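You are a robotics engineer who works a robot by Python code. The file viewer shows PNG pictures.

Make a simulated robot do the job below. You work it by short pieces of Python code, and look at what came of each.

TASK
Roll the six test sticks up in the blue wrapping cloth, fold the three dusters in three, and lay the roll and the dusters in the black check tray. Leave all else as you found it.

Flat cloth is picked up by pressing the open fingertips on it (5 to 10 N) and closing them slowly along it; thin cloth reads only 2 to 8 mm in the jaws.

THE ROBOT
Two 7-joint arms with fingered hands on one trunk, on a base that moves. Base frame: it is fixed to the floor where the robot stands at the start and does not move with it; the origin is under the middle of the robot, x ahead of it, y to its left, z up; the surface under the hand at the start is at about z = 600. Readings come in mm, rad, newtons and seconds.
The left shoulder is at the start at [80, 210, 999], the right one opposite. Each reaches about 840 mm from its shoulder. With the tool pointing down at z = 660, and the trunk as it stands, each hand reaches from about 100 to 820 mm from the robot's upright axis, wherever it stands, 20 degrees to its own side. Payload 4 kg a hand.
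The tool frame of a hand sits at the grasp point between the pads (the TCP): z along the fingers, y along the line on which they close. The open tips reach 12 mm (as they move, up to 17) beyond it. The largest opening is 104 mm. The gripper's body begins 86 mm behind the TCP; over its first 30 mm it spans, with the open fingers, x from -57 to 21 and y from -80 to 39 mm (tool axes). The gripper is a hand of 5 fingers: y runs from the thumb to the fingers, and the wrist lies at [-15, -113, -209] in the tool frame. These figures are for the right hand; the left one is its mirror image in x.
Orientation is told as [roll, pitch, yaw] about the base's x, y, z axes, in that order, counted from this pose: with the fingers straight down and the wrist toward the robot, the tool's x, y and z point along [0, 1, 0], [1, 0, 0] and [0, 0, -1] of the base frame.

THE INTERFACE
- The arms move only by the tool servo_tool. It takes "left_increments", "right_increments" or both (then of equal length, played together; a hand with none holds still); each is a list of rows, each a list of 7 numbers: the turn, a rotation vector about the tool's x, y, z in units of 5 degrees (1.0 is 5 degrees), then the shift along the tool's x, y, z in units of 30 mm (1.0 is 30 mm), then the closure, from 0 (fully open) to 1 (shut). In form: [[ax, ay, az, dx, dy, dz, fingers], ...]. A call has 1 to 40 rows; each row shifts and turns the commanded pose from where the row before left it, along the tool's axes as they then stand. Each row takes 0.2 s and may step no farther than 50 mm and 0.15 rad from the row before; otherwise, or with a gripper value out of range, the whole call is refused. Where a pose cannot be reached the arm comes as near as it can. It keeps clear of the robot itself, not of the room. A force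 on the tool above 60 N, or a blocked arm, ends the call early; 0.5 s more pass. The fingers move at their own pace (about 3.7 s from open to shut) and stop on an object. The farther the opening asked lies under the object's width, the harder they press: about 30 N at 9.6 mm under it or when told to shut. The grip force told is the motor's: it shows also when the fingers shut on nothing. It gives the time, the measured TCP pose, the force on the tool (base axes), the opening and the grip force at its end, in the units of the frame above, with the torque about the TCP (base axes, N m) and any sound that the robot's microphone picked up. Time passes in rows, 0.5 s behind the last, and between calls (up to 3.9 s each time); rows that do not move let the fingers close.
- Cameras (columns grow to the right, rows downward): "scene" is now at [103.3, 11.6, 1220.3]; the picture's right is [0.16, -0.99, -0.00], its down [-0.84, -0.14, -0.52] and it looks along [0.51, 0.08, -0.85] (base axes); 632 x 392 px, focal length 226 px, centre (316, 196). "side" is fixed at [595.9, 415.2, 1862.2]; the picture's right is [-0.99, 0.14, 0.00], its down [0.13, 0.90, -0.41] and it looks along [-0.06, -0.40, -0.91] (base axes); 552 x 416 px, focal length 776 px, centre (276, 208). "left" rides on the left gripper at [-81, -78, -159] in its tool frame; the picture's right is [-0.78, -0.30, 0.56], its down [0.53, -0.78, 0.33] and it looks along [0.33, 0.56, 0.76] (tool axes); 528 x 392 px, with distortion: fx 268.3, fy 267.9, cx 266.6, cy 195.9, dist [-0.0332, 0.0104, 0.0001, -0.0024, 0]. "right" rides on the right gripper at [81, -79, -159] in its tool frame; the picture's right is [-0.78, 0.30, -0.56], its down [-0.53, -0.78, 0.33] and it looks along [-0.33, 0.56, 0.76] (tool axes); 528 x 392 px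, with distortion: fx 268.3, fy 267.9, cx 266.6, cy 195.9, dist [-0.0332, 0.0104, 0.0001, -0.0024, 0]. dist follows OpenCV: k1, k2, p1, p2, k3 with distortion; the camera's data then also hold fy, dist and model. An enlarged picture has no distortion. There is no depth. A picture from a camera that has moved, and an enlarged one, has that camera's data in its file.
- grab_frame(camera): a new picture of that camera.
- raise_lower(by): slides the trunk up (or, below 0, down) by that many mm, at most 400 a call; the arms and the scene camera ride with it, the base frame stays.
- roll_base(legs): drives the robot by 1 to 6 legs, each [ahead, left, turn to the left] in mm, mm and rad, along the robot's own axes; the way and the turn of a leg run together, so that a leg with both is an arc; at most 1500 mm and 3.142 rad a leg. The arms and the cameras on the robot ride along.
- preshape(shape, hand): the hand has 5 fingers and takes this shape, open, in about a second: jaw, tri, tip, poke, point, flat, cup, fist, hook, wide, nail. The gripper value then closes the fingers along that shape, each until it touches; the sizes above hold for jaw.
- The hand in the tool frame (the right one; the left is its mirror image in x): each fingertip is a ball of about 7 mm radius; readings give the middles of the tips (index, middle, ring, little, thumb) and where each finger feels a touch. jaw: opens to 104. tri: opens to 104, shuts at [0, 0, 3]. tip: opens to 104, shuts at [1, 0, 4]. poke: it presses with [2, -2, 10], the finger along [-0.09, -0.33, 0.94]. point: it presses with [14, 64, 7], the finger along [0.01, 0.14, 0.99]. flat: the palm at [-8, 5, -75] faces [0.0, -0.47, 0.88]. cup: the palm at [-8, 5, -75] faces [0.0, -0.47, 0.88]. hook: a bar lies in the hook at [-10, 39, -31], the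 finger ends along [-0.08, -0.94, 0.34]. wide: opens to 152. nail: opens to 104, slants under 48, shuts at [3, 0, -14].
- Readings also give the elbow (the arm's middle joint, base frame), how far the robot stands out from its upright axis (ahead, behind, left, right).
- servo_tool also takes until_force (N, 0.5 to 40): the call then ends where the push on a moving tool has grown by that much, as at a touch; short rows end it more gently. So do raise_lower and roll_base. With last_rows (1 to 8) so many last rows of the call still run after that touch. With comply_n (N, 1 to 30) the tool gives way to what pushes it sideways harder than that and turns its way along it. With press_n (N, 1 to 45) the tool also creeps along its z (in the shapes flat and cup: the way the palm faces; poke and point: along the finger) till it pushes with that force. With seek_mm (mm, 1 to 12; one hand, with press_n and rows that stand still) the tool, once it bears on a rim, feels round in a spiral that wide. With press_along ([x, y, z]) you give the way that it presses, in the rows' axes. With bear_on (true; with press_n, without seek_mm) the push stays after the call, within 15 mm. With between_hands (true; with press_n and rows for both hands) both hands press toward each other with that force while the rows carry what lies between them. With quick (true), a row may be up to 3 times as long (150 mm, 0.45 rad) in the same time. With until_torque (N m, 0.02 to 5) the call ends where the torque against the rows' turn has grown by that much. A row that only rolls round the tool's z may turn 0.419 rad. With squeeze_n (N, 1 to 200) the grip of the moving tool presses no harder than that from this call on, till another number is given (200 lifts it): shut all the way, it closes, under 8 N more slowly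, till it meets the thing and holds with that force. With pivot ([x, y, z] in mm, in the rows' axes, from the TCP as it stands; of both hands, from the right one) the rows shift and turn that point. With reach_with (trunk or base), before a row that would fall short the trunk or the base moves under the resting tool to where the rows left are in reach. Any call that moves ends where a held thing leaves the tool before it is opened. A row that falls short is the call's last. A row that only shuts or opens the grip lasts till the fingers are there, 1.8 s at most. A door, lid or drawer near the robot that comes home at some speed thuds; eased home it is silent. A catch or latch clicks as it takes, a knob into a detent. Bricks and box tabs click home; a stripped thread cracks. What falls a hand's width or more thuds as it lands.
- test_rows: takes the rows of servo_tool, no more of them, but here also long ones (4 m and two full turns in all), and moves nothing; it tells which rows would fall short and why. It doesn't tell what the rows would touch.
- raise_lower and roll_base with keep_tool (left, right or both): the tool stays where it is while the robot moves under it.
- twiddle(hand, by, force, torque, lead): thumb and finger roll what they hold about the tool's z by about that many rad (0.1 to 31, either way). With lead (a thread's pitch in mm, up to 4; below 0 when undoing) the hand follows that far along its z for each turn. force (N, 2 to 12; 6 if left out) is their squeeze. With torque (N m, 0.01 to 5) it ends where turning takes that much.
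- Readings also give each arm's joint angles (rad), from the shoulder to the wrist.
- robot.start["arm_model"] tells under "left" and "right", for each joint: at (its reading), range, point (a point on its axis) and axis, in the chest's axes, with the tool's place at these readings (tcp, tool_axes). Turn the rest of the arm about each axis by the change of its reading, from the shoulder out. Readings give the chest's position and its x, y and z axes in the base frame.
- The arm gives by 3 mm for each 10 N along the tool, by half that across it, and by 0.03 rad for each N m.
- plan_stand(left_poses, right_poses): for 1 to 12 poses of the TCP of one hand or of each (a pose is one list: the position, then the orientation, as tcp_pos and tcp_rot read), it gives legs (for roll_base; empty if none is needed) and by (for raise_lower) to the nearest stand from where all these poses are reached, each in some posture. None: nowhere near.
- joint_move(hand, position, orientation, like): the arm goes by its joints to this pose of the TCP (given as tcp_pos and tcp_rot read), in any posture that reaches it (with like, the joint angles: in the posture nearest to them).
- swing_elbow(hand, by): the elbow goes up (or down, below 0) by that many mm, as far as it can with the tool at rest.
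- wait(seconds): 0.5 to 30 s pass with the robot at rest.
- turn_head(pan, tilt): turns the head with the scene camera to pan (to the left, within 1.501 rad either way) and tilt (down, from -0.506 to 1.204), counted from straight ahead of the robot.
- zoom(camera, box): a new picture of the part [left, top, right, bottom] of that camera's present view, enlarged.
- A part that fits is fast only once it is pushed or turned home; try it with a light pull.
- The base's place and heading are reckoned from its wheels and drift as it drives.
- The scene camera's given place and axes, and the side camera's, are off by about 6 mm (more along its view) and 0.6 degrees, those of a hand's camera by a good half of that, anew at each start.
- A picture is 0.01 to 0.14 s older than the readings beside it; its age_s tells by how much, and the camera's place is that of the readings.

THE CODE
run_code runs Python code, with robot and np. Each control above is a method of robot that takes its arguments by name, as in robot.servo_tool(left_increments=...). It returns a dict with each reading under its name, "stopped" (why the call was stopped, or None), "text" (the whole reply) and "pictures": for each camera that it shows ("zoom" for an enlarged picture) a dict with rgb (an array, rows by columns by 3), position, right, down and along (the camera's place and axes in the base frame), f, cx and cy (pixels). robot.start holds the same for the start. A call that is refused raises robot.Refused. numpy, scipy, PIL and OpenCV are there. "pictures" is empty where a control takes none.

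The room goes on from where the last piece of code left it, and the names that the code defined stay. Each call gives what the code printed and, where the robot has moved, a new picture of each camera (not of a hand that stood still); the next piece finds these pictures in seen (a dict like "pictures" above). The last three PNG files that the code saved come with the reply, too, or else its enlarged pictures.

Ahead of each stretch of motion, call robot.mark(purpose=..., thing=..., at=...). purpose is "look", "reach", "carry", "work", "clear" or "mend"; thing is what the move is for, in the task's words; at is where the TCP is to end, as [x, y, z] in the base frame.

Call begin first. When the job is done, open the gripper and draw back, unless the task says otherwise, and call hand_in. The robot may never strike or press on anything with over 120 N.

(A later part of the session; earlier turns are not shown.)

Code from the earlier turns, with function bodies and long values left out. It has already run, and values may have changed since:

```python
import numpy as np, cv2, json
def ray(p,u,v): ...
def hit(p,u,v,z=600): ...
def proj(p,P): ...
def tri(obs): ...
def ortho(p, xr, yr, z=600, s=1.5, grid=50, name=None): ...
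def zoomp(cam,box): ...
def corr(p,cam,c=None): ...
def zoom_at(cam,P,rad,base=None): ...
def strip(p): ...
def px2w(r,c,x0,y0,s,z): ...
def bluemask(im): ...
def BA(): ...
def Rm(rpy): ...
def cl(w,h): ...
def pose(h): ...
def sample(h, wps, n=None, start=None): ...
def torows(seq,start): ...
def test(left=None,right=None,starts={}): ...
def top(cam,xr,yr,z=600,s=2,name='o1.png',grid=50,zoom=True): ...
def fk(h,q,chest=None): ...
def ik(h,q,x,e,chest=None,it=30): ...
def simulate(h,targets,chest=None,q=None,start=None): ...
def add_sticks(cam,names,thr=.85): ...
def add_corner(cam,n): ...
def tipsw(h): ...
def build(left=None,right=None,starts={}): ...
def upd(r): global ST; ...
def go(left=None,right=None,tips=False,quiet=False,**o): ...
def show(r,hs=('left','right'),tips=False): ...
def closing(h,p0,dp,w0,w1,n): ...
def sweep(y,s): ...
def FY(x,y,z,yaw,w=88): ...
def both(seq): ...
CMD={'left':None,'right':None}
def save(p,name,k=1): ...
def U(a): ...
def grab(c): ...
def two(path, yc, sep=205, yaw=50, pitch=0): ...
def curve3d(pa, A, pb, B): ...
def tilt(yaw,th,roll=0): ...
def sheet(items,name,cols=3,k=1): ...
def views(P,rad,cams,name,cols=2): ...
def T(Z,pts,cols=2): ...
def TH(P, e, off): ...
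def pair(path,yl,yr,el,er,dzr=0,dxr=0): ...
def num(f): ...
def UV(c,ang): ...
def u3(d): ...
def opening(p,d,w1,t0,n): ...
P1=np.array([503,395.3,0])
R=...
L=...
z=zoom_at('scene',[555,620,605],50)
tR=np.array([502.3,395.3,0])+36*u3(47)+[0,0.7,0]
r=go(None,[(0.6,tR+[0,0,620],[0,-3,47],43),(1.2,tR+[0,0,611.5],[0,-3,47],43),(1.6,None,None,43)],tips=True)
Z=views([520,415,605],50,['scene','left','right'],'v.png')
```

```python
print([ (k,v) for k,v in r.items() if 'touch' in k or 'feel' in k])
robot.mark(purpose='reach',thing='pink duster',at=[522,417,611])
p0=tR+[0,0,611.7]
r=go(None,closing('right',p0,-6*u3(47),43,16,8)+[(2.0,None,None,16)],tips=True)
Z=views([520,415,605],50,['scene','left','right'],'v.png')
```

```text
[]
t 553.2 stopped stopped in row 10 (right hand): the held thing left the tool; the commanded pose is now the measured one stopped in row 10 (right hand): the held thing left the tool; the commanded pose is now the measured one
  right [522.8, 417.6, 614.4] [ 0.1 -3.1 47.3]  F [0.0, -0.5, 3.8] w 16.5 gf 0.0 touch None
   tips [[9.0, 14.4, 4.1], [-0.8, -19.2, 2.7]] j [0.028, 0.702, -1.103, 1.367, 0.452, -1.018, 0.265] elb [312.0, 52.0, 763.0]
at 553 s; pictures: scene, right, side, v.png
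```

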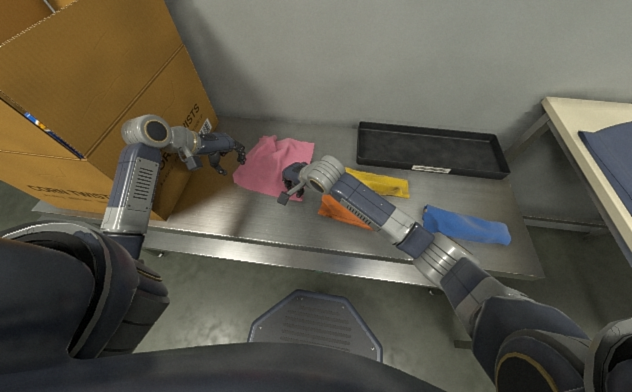

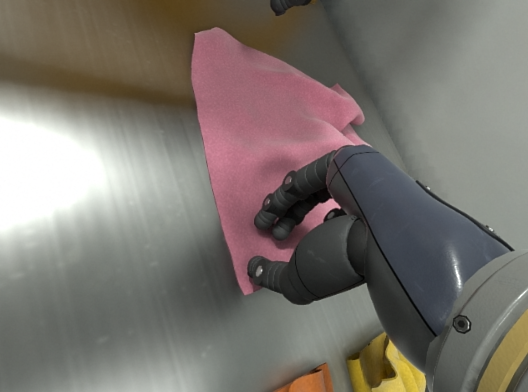

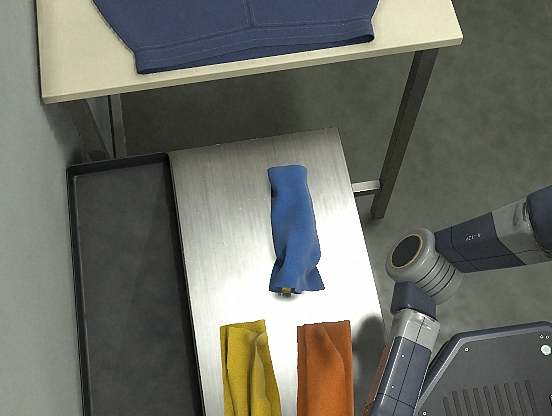

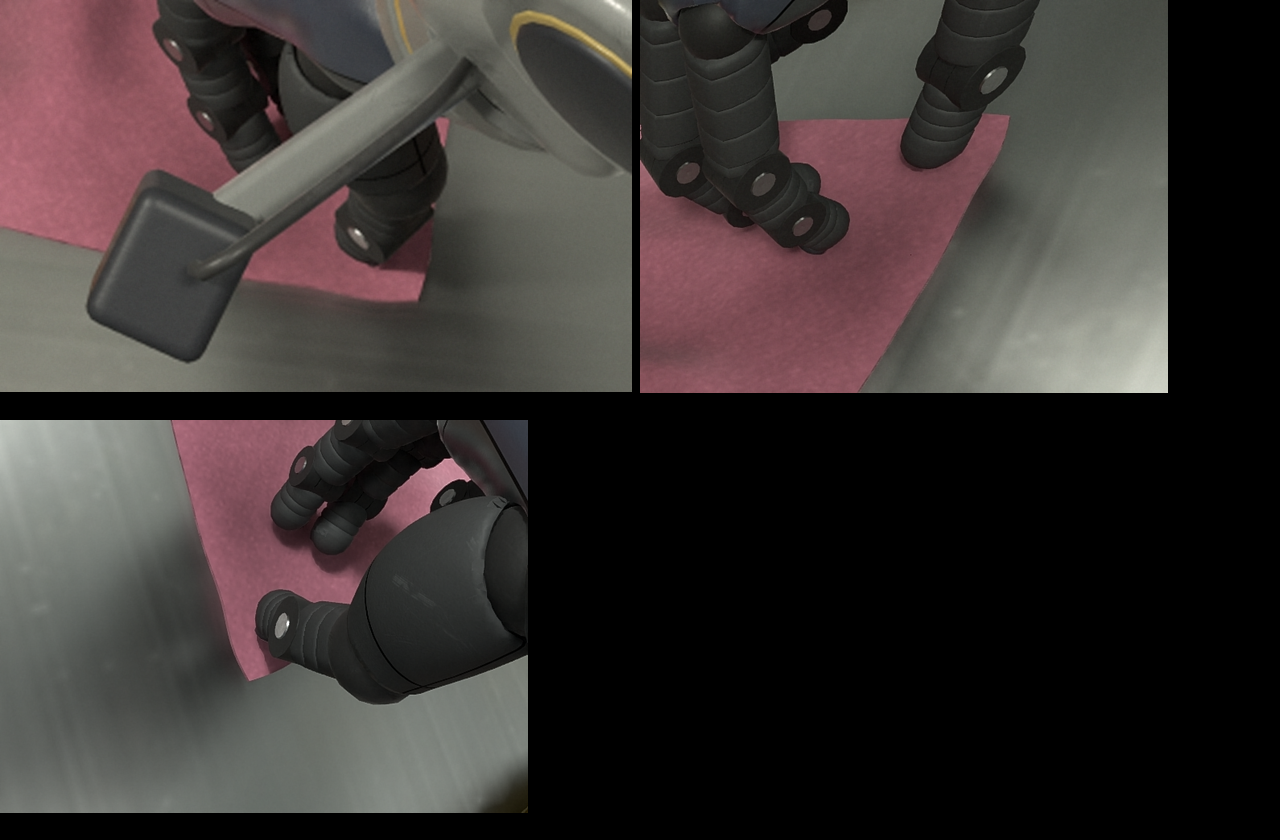

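```python
T(Z,[(417,301),(1009,115),(249,681)])
print(tipsw(r,'right') if True else '')
```

```text
[496.8 388.  601.3] [0.9 0.5 1.3]
Traceback (most recent call last):
  File "code206", line 2, in <module>
    print(tipsw(r,'right') if True else '')
          ~~~~~^^^^^^^^^^^
TypeError: tipsw() takes 1 positional argument but 2 were given
at 553 s; pictures: none, as the robot has not moved
```

```python
robot.mark(purpose='mend',thing='pink duster',at=[520,413,611])
tR=np.array([496.8,388,0])+39.5*u3(47)+[0.5,0.5,0]
CMD['right']=None
R=[(0.4,[522.8,417.6,620],[0,-3.5,47],20),(1.2,tR+[0,0,620],[0,-4,47],46),(1.6,None,None,46),(2.2,tR+[0,0,611.0],[0,-4,47],46),(2.6,None,None,46)]
r=go(None,R,tips=True)
r=go(None,closing('right',tR+[0,0,611.0],-5*u3(47),46,26,6),tips=True)
Z=views([520,415,605],50,['scene','left','right'],'v.png')
```

```text
t 556.2 stopped None
  right [524.5, 417.3, 614.9] [-0.1 -3.7 46.8] err [ 0.3 -0.1  3.9] F [-2.8, -1.7, 10.6] w 45.1 gf 0.0 touch None
   tips [[8.8, 29.9, 3.3], [-0.3, -31.2, 3.1]] j [0.028, 0.696, -1.1, 1.368, 0.435, -1.011, 0.271] elb [310.0, 53.0, 762.0]
t 558.9 stopped None
  right [522.0, 414.6, 614.4] [ 0.  -4.5 46.8] err [1.2 0.9 3.4] F [0.8, 1.0, 8.3] w 26.7 gf 0.0 touch None
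   tips [[7.6, 20.4, 3.5], [0.3, -19.4, 2.8]] j [0.051, 0.674, -1.107, 1.393, 0.421, -1.002, 0.265] elb [304.0, 49.0, 758.0]
at 559 s; pictures: scene, right, side, v.png
```

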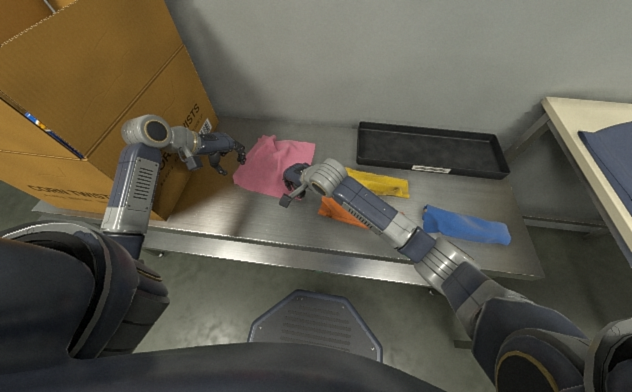

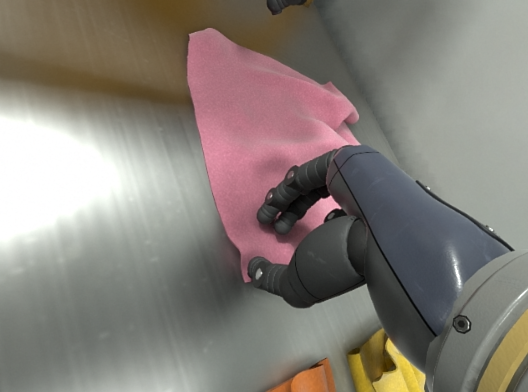

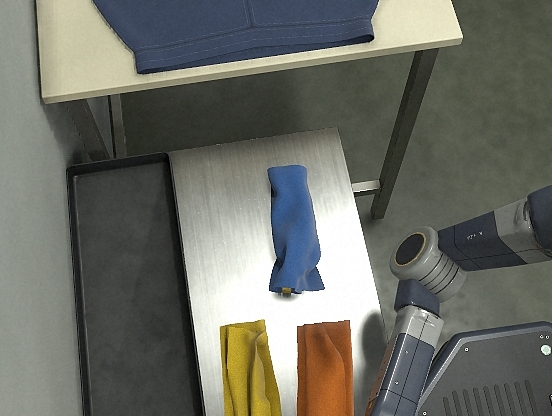

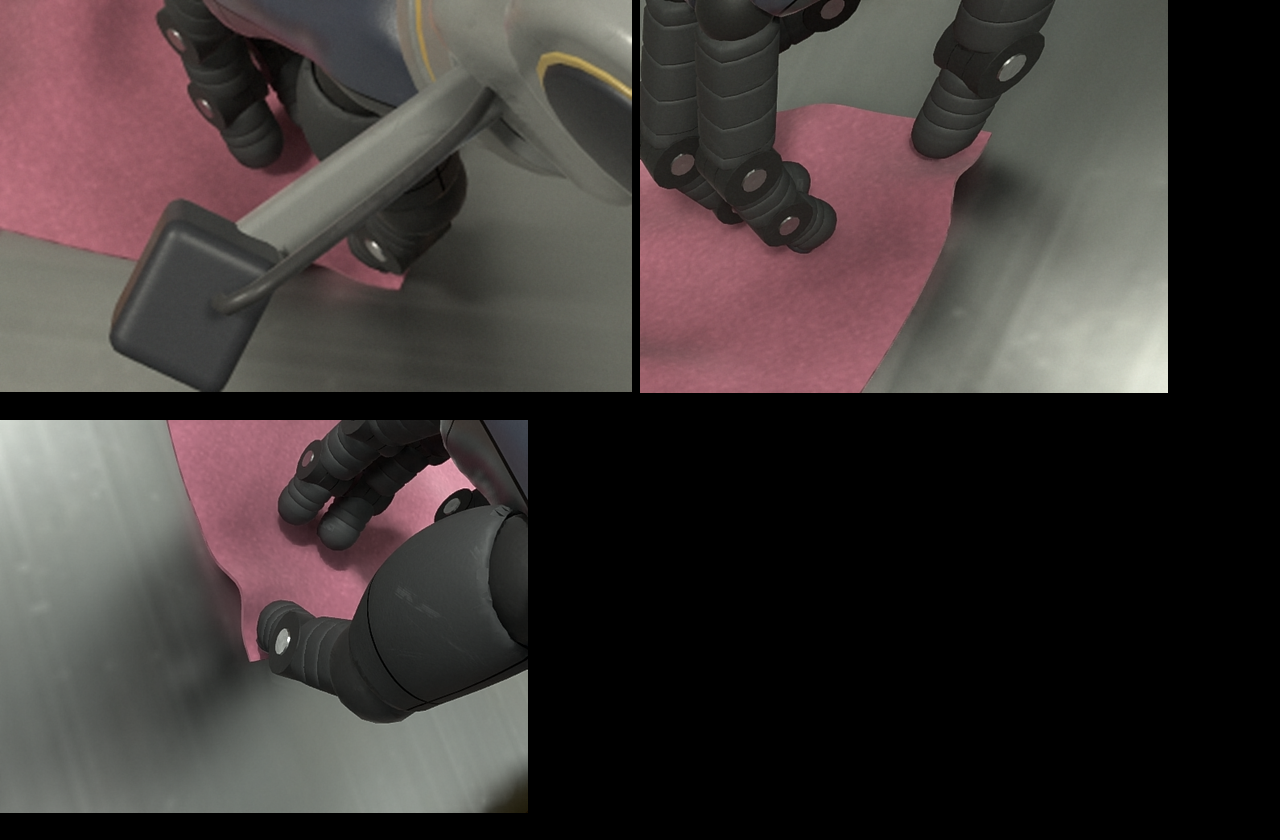

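```python
robot.mark(purpose='reach',thing='pink duster',at=[518,410,611])
p0=tR+[0,0,611.0]-5*u3(47)
R=[((k+1)*.2,p0-4*u3(47)*(k+1)/6+[0,0,-0.1*(k+1)],[0,-4+0.2*(k+1),47],26-14*(k+1)/6) for k in range(6)]
r=go(None,R,tips=True)
Z=views([520,415,605],50,['scene','left','right'],'v.png')
```

```text
t 560.6 stopped None
  right [518.9, 411.3, 612.6] [ 0.3 -3.1 46.8] err [0.8 0.5 2.2] F [-1.1, -1.0, 8.4] w 14.6 gf 11.1 touch None
   tips [[8.0, 12.9, 4.3], [-0.3, -12.7, 2.1]] j [0.049, 0.677, -1.105, 1.391, 0.436, -1.026, 0.26] elb [305.0, 49.0, 758.0]
at 561 s; pictures: scene, right, side, v.png
```

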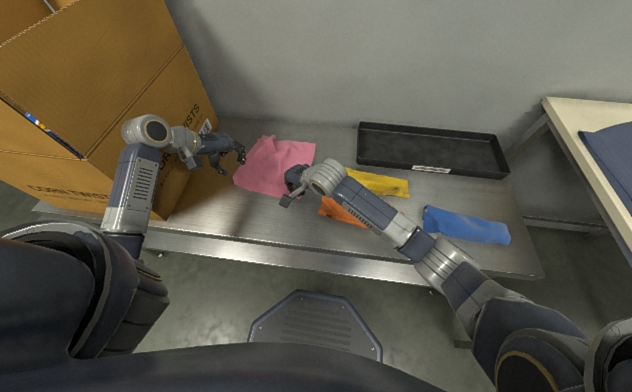

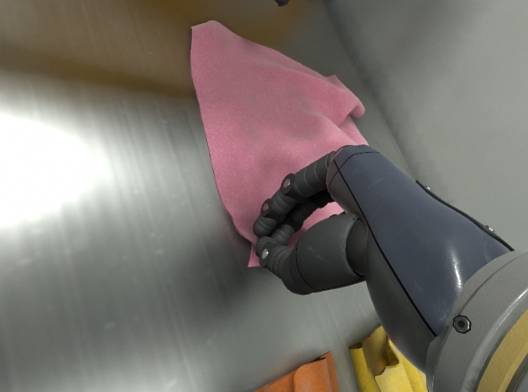

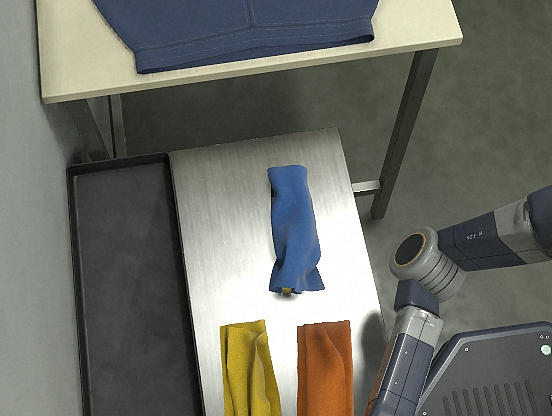

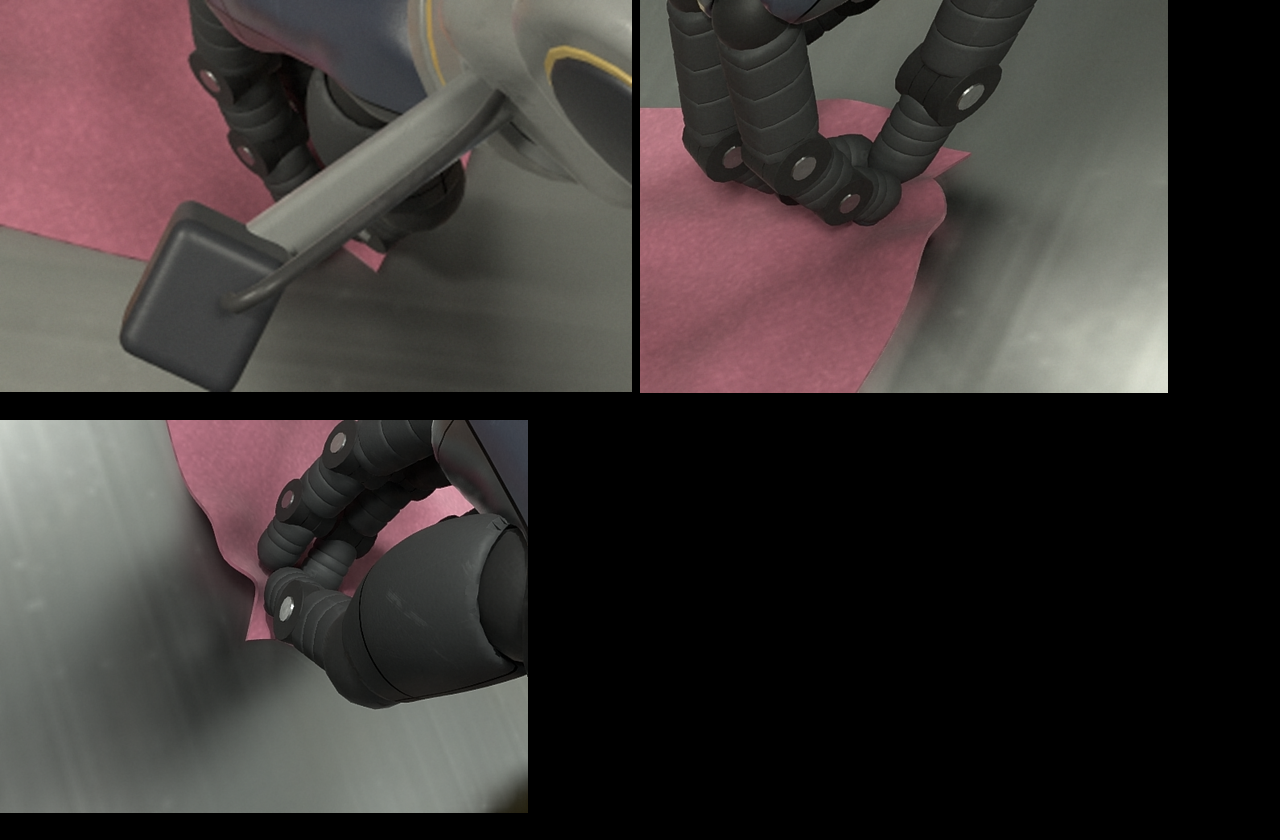

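```python
rr=robot.grab_frame(camera='right'); print(rr['text'][:1500])
z=zoom_at('left',[518,411,608],25); save(z,'p1.png',2)
z=zoom_at('right',[518,411,608],25); save(z,'p2.png',2)
```

```text
taken
at 562 s; pictures: p1.png, p2.png
```

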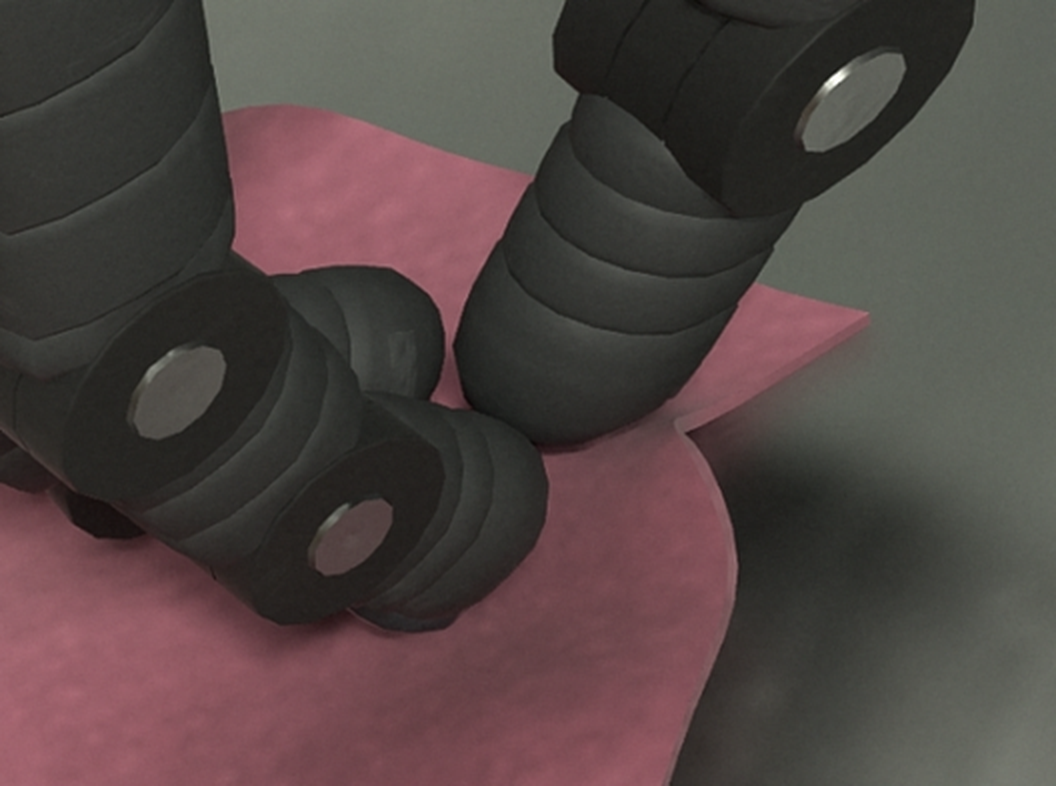

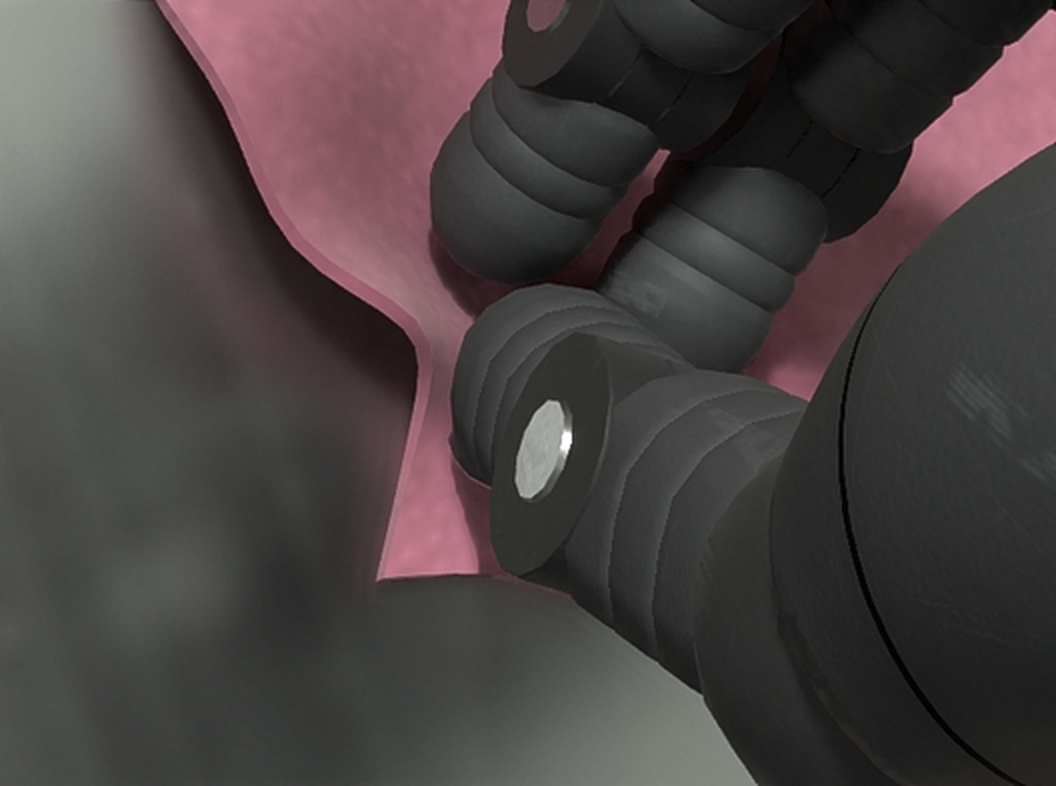

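```python
robot.mark(purpose='mend',thing='pink duster',at=[532,427,611])
R=[(0.4,[519,411.5,621],[0,-3,47],16),(2.0,[531,426,622],[0,-2.2,47],62),(2.4,None,None,62)]
r=go(None,R,tips=True)
print(r['right_fingertips'],r['right_ft_torque'])
Z=views([520,415,605],50,['scene','left','right'],'v.png')
```

```text
t 564.1 stopped None
  right [530.7, 425.7, 620.1] [ 0.2 -2.3 46.8] err [-0.3 -0.3 -1.9] F [-4.4, -0.9, -1.8] w 61.3 gf 0.0 touch None
   tips [[8.5, 37.6, 4.3], [-0.3, -39.3, 2.5]] j [-0.023, 0.742, -1.07, 1.321, 0.469, -1.035, 0.272] elb [321.0, 63.0, 770.0]
[[8.5, 37.6, 4.3], [-9.2, 38.5, 3.6], [-25.1, -7.0, -55.9], [-36.8, -7.7, -61.5], [-0.3, -39.3, 2.5]] [0.01, -0.83, -0.23]
at 564 s; pictures: scene, right, side, v.png
```

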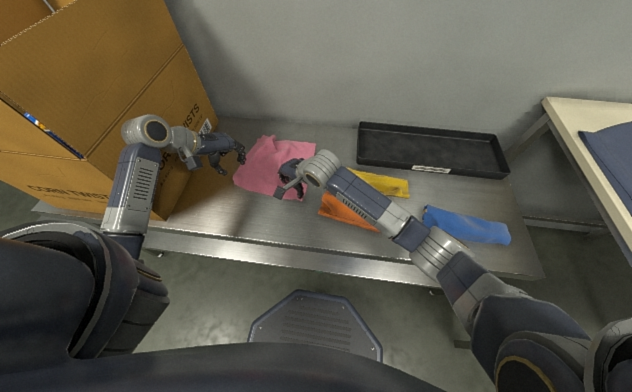

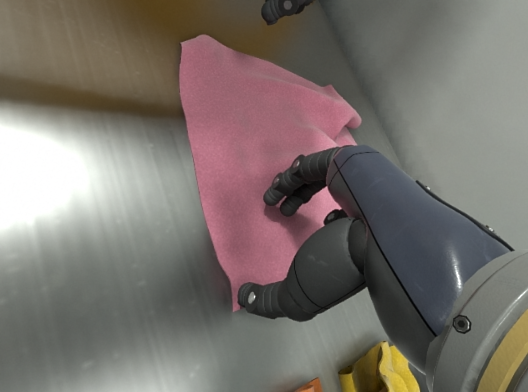

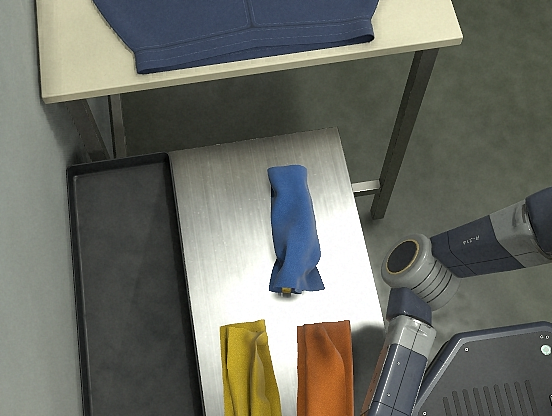

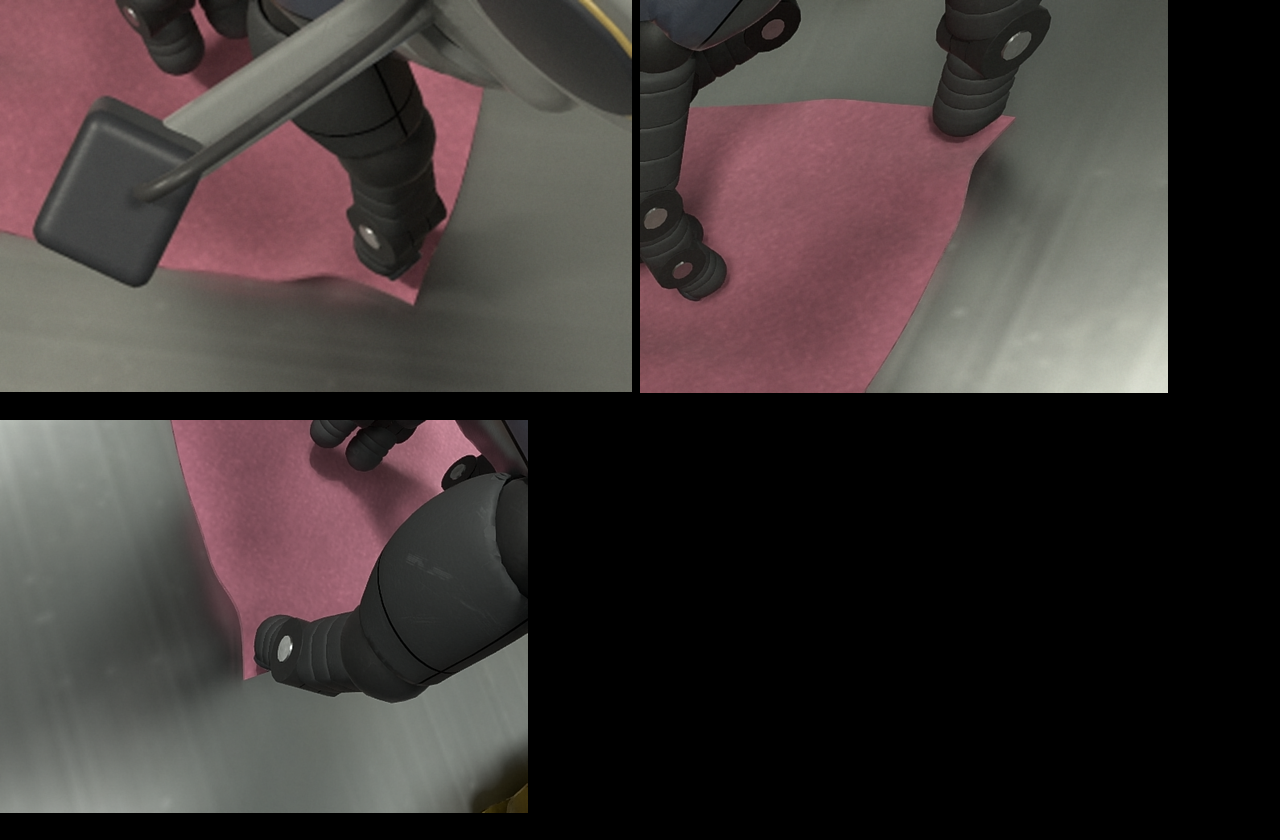

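```python
tip=T(Z,[(414,305),(1015,117),(244,680)])
tR=np.array([tip[0],tip[1],0])+(10+39)*u3(47)+[0.3,0.5,0]
r=go(None,[(0.8,tR+[0,0,610.5],[0,-1.9,47],62),(1.2,None,None,62)],tips=True)
print(r['right_fingertips'],r['right_ft_torque'])
n=7
R=[((k+1)*.2,tR+[0,0,610.5]-5*u3(47)*(k+1)/n,[0,-1.9-0.7*(k+1)/n,47],62-28*(k+1)/n) for k in range(n)]
r=go(None,R,tips=True)
print(r['right_fingertips'],r['right_ft_torque'])
Z=views([520,415,605],50,['scene','left','right'],'v.png')
```

```text
[495.6 388.6 600.9] [0.8 0.7 1.3]
t 565.5 stopped None
  right [529.4, 425.7, 613.3] [-0.1 -1.8 46.9] err [0.1 0.8 2.8] F [-1.2, -0.4, 9.0] w 60.8 gf 0.1 touch None
   tips [[8.5, 37.6, 4.3], [-0.1, -39.0, 3.3]] j [-0.031, 0.738, -1.072, 1.304, 0.463, -1.028, 0.272] elb [320.0, 64.0, 769.0]
[[8.5, 37.6, 4.3], [-9.2, 38.5, 3.6], [-25.1, -7.0, -55.9], [-36.8, -7.7, -61.5], [-0.1, -39.0, 3.3]] [-0.38, -0.17, -0.05]
t 567.4 stopped None
  right [526.3, 421.7, 610.0] [ 0.1 -2.8 47. ] err [ 0.4  0.5 -0.5] F [-2.0, 0.7, 2.0] w 28.1 gf 6.1 touch None
   tips [[8.5, 16.1, 1.6], [2.2, -7.3, -0.8]] j [-0.002, 0.705, -1.08, 1.333, 0.445, -1.011, 0.264] elb [313.0, 58.0, 763.0]
[[8.5, 16.1, 1.6], [-9.7, 16.6, 1.3], [-25.3, -7.3, -60.4], [-35.6, -7.1, -66.0], [2.2, -7.3, -0.8]] [-0.01, -0.39, -0.13]
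at 567 s; pictures: scene, right, side, v.png
```

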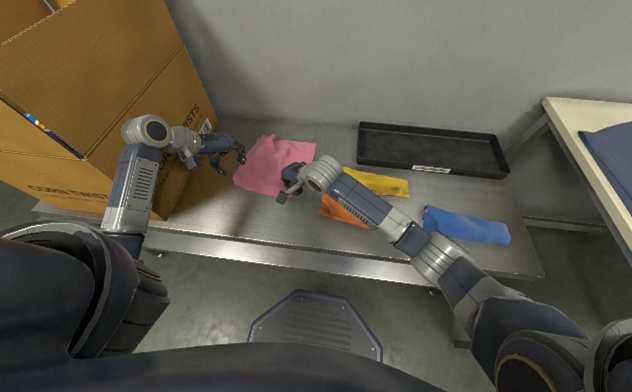

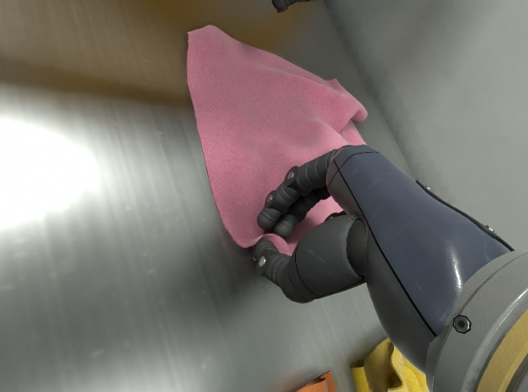

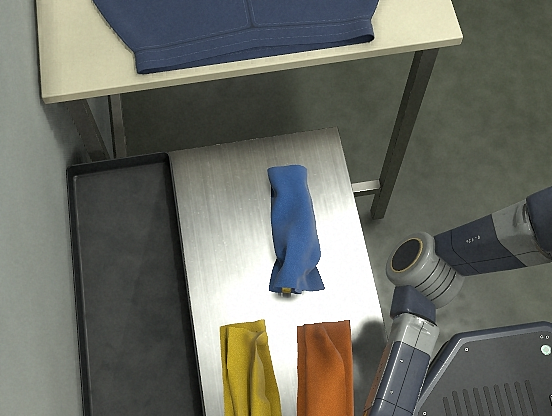

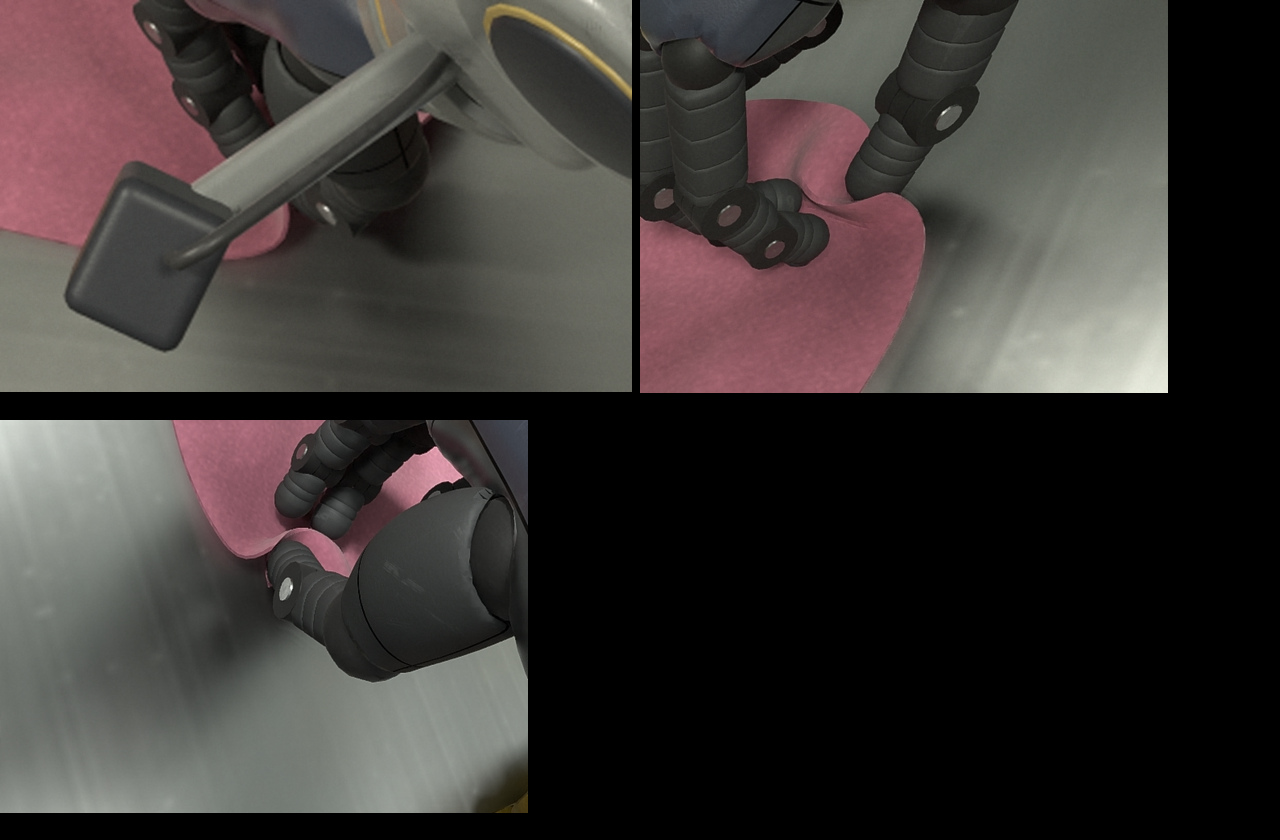

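```python
p=CMD['right'][0]
r=go(None,[(0.4,p+[0,0,-1.5]+1.5*u3(47),None,16),(0.6,None,None,0),(1.2,None,None,0)],tips=True,squeeze_n=14)
print(r['right_fingertips'])
Z=views([525,420,608],45,['scene','left','right'],'v.png')
```

```text
t 569.2 stopped None
  right [527.4, 423.0, 611.1] [ 0.1 -3.2 47. ] err [0.5 0.7 2.1] F [-2.1, -3.1, 9.3] w 8.1 gf 14.2 touch None
   tips [[7.8, 8.1, 1.9], [1.9, -5.5, -0.2]] j [-0.005, 0.707, -1.079, 1.33, 0.445, -1.002, 0.264] elb [313.0, 59.0, 763.0]
[[7.8, 8.1, 1.9], [-9.7, 7.5, 1.8], [-25.1, -5.3, -65.0], [-36.8, -5.9, -70.0], [1.9, -5.5, -0.2]]
at 569 s; pictures: scene, right, side, v.png
```

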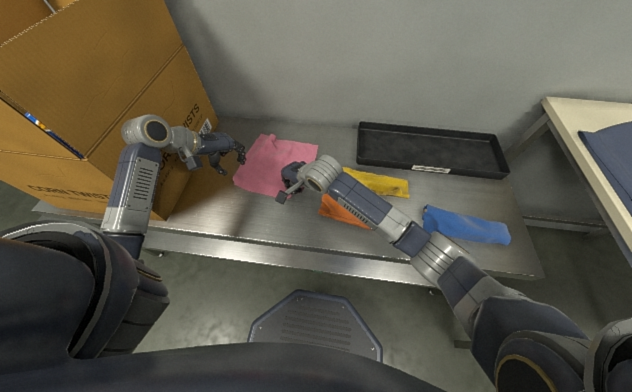

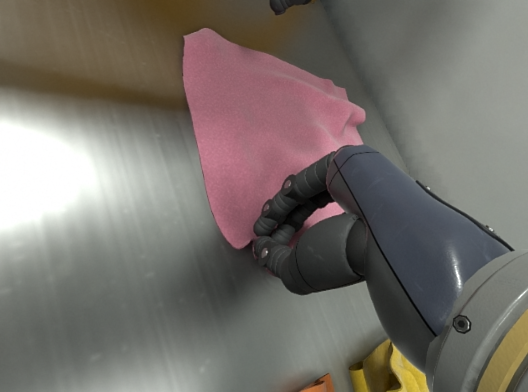

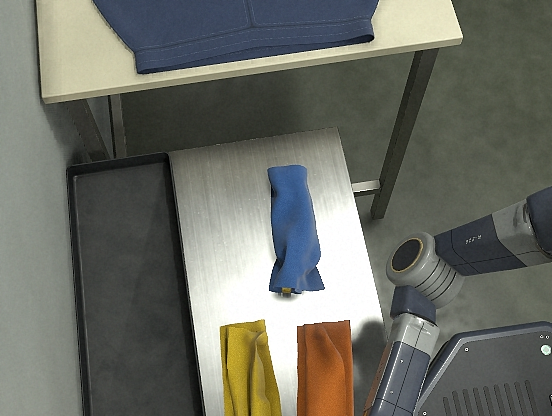

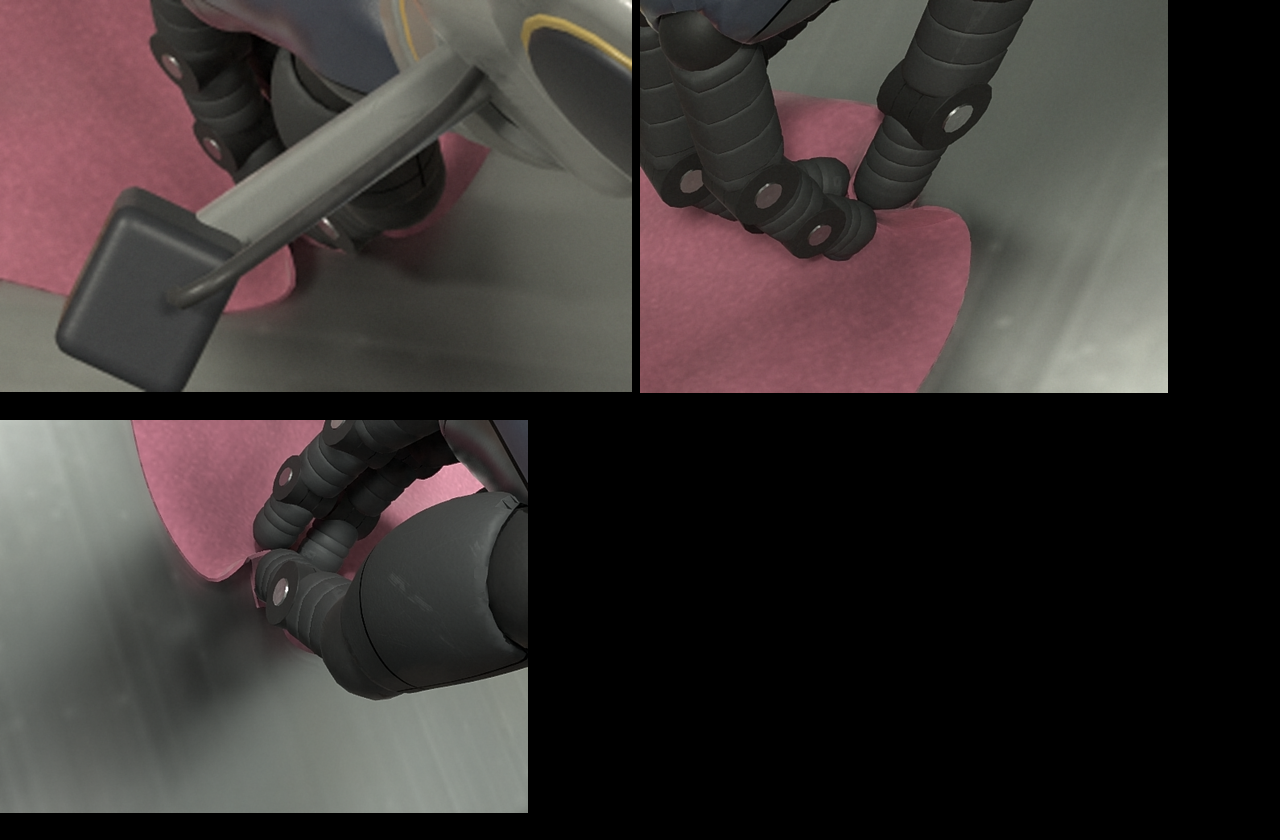

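```python
robot.mark(purpose='work',thing='pink duster',at=[520,413,635])
r=go(None,[(0.6,[526,421,620],None,None),(1.2,[520,413,636],None,None)],tips=True)
Z=views([525,420,615],50,['scene','left','right'],'v.png')
```

```text
t 570.7 stopped None
  right [519.9, 413.1, 633.8] [ 0.1 -2.9 46.9] err [-0.1  0.1 -2.2] F [-0.2, 1.8, -1.0] w 8.1 gf 14.5 touch None
   tips [[7.8, 8.1, 1.9], [1.9, -5.5, -0.2]] j [0.042, 0.719, -1.096, 1.426, 0.459, -1.086, 0.279] elb [315.0, 50.0, 766.0]
at 571 s; pictures: scene, right, side, v.png
```

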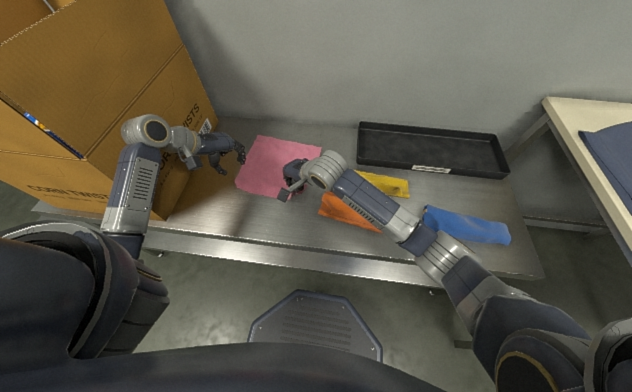

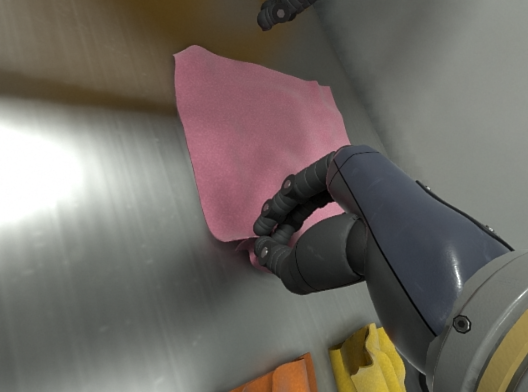

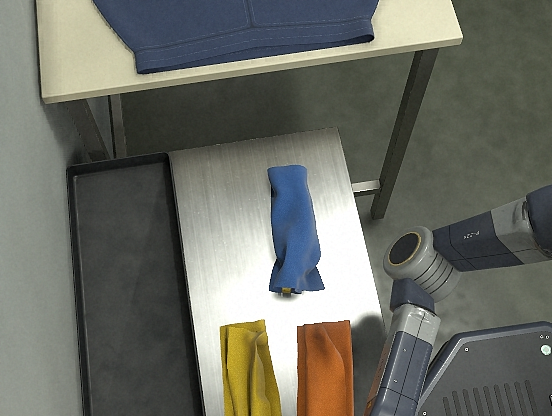

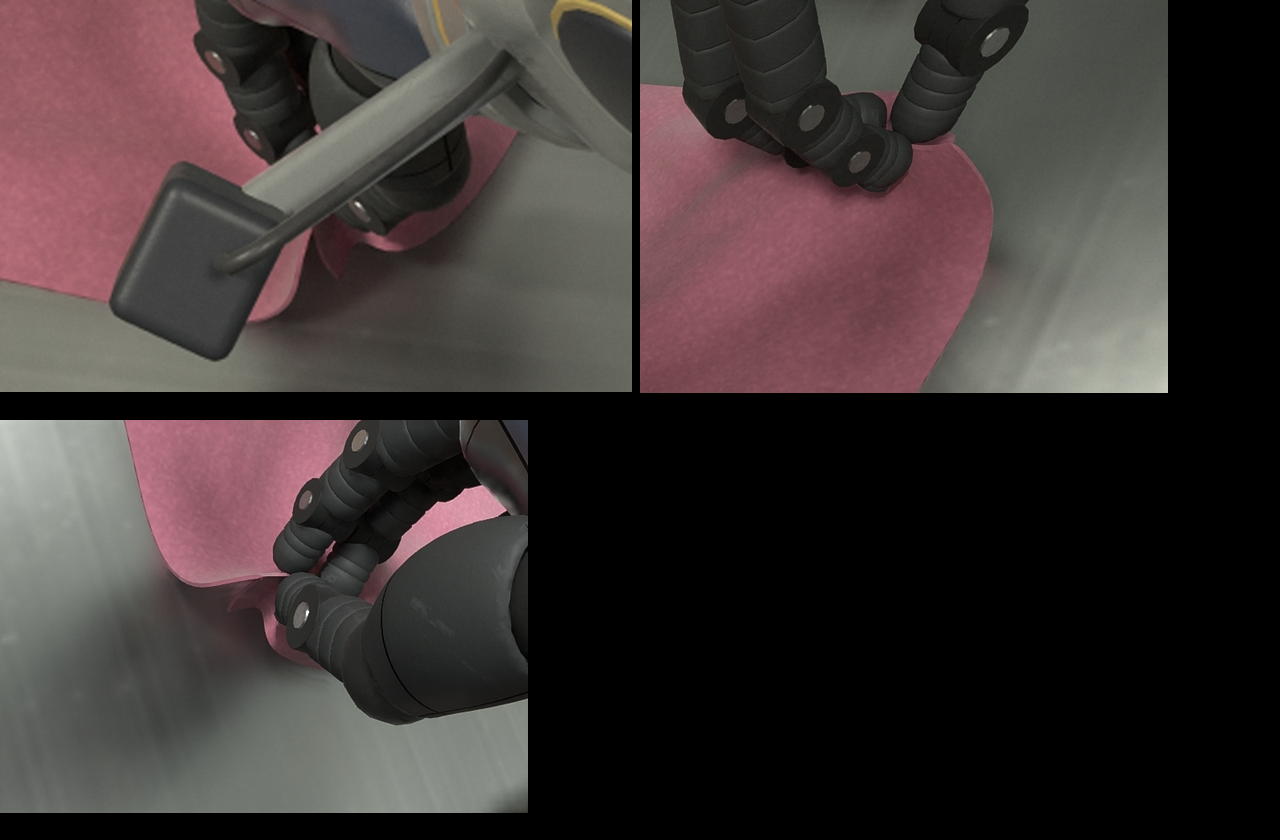

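```python
q=top('scene',(460,840),(340,700),z=602,s=2.5,name='o1.png',grid=20)
q=top('left',(460,840),(340,700),z=602,s=2.5,name='o2.png',grid=20)
Z=views([560,610,605],60,['scene','left','right'],'v.png')
```

```text
at 571 s; pictures: o1.png, o2.png, v.png
```

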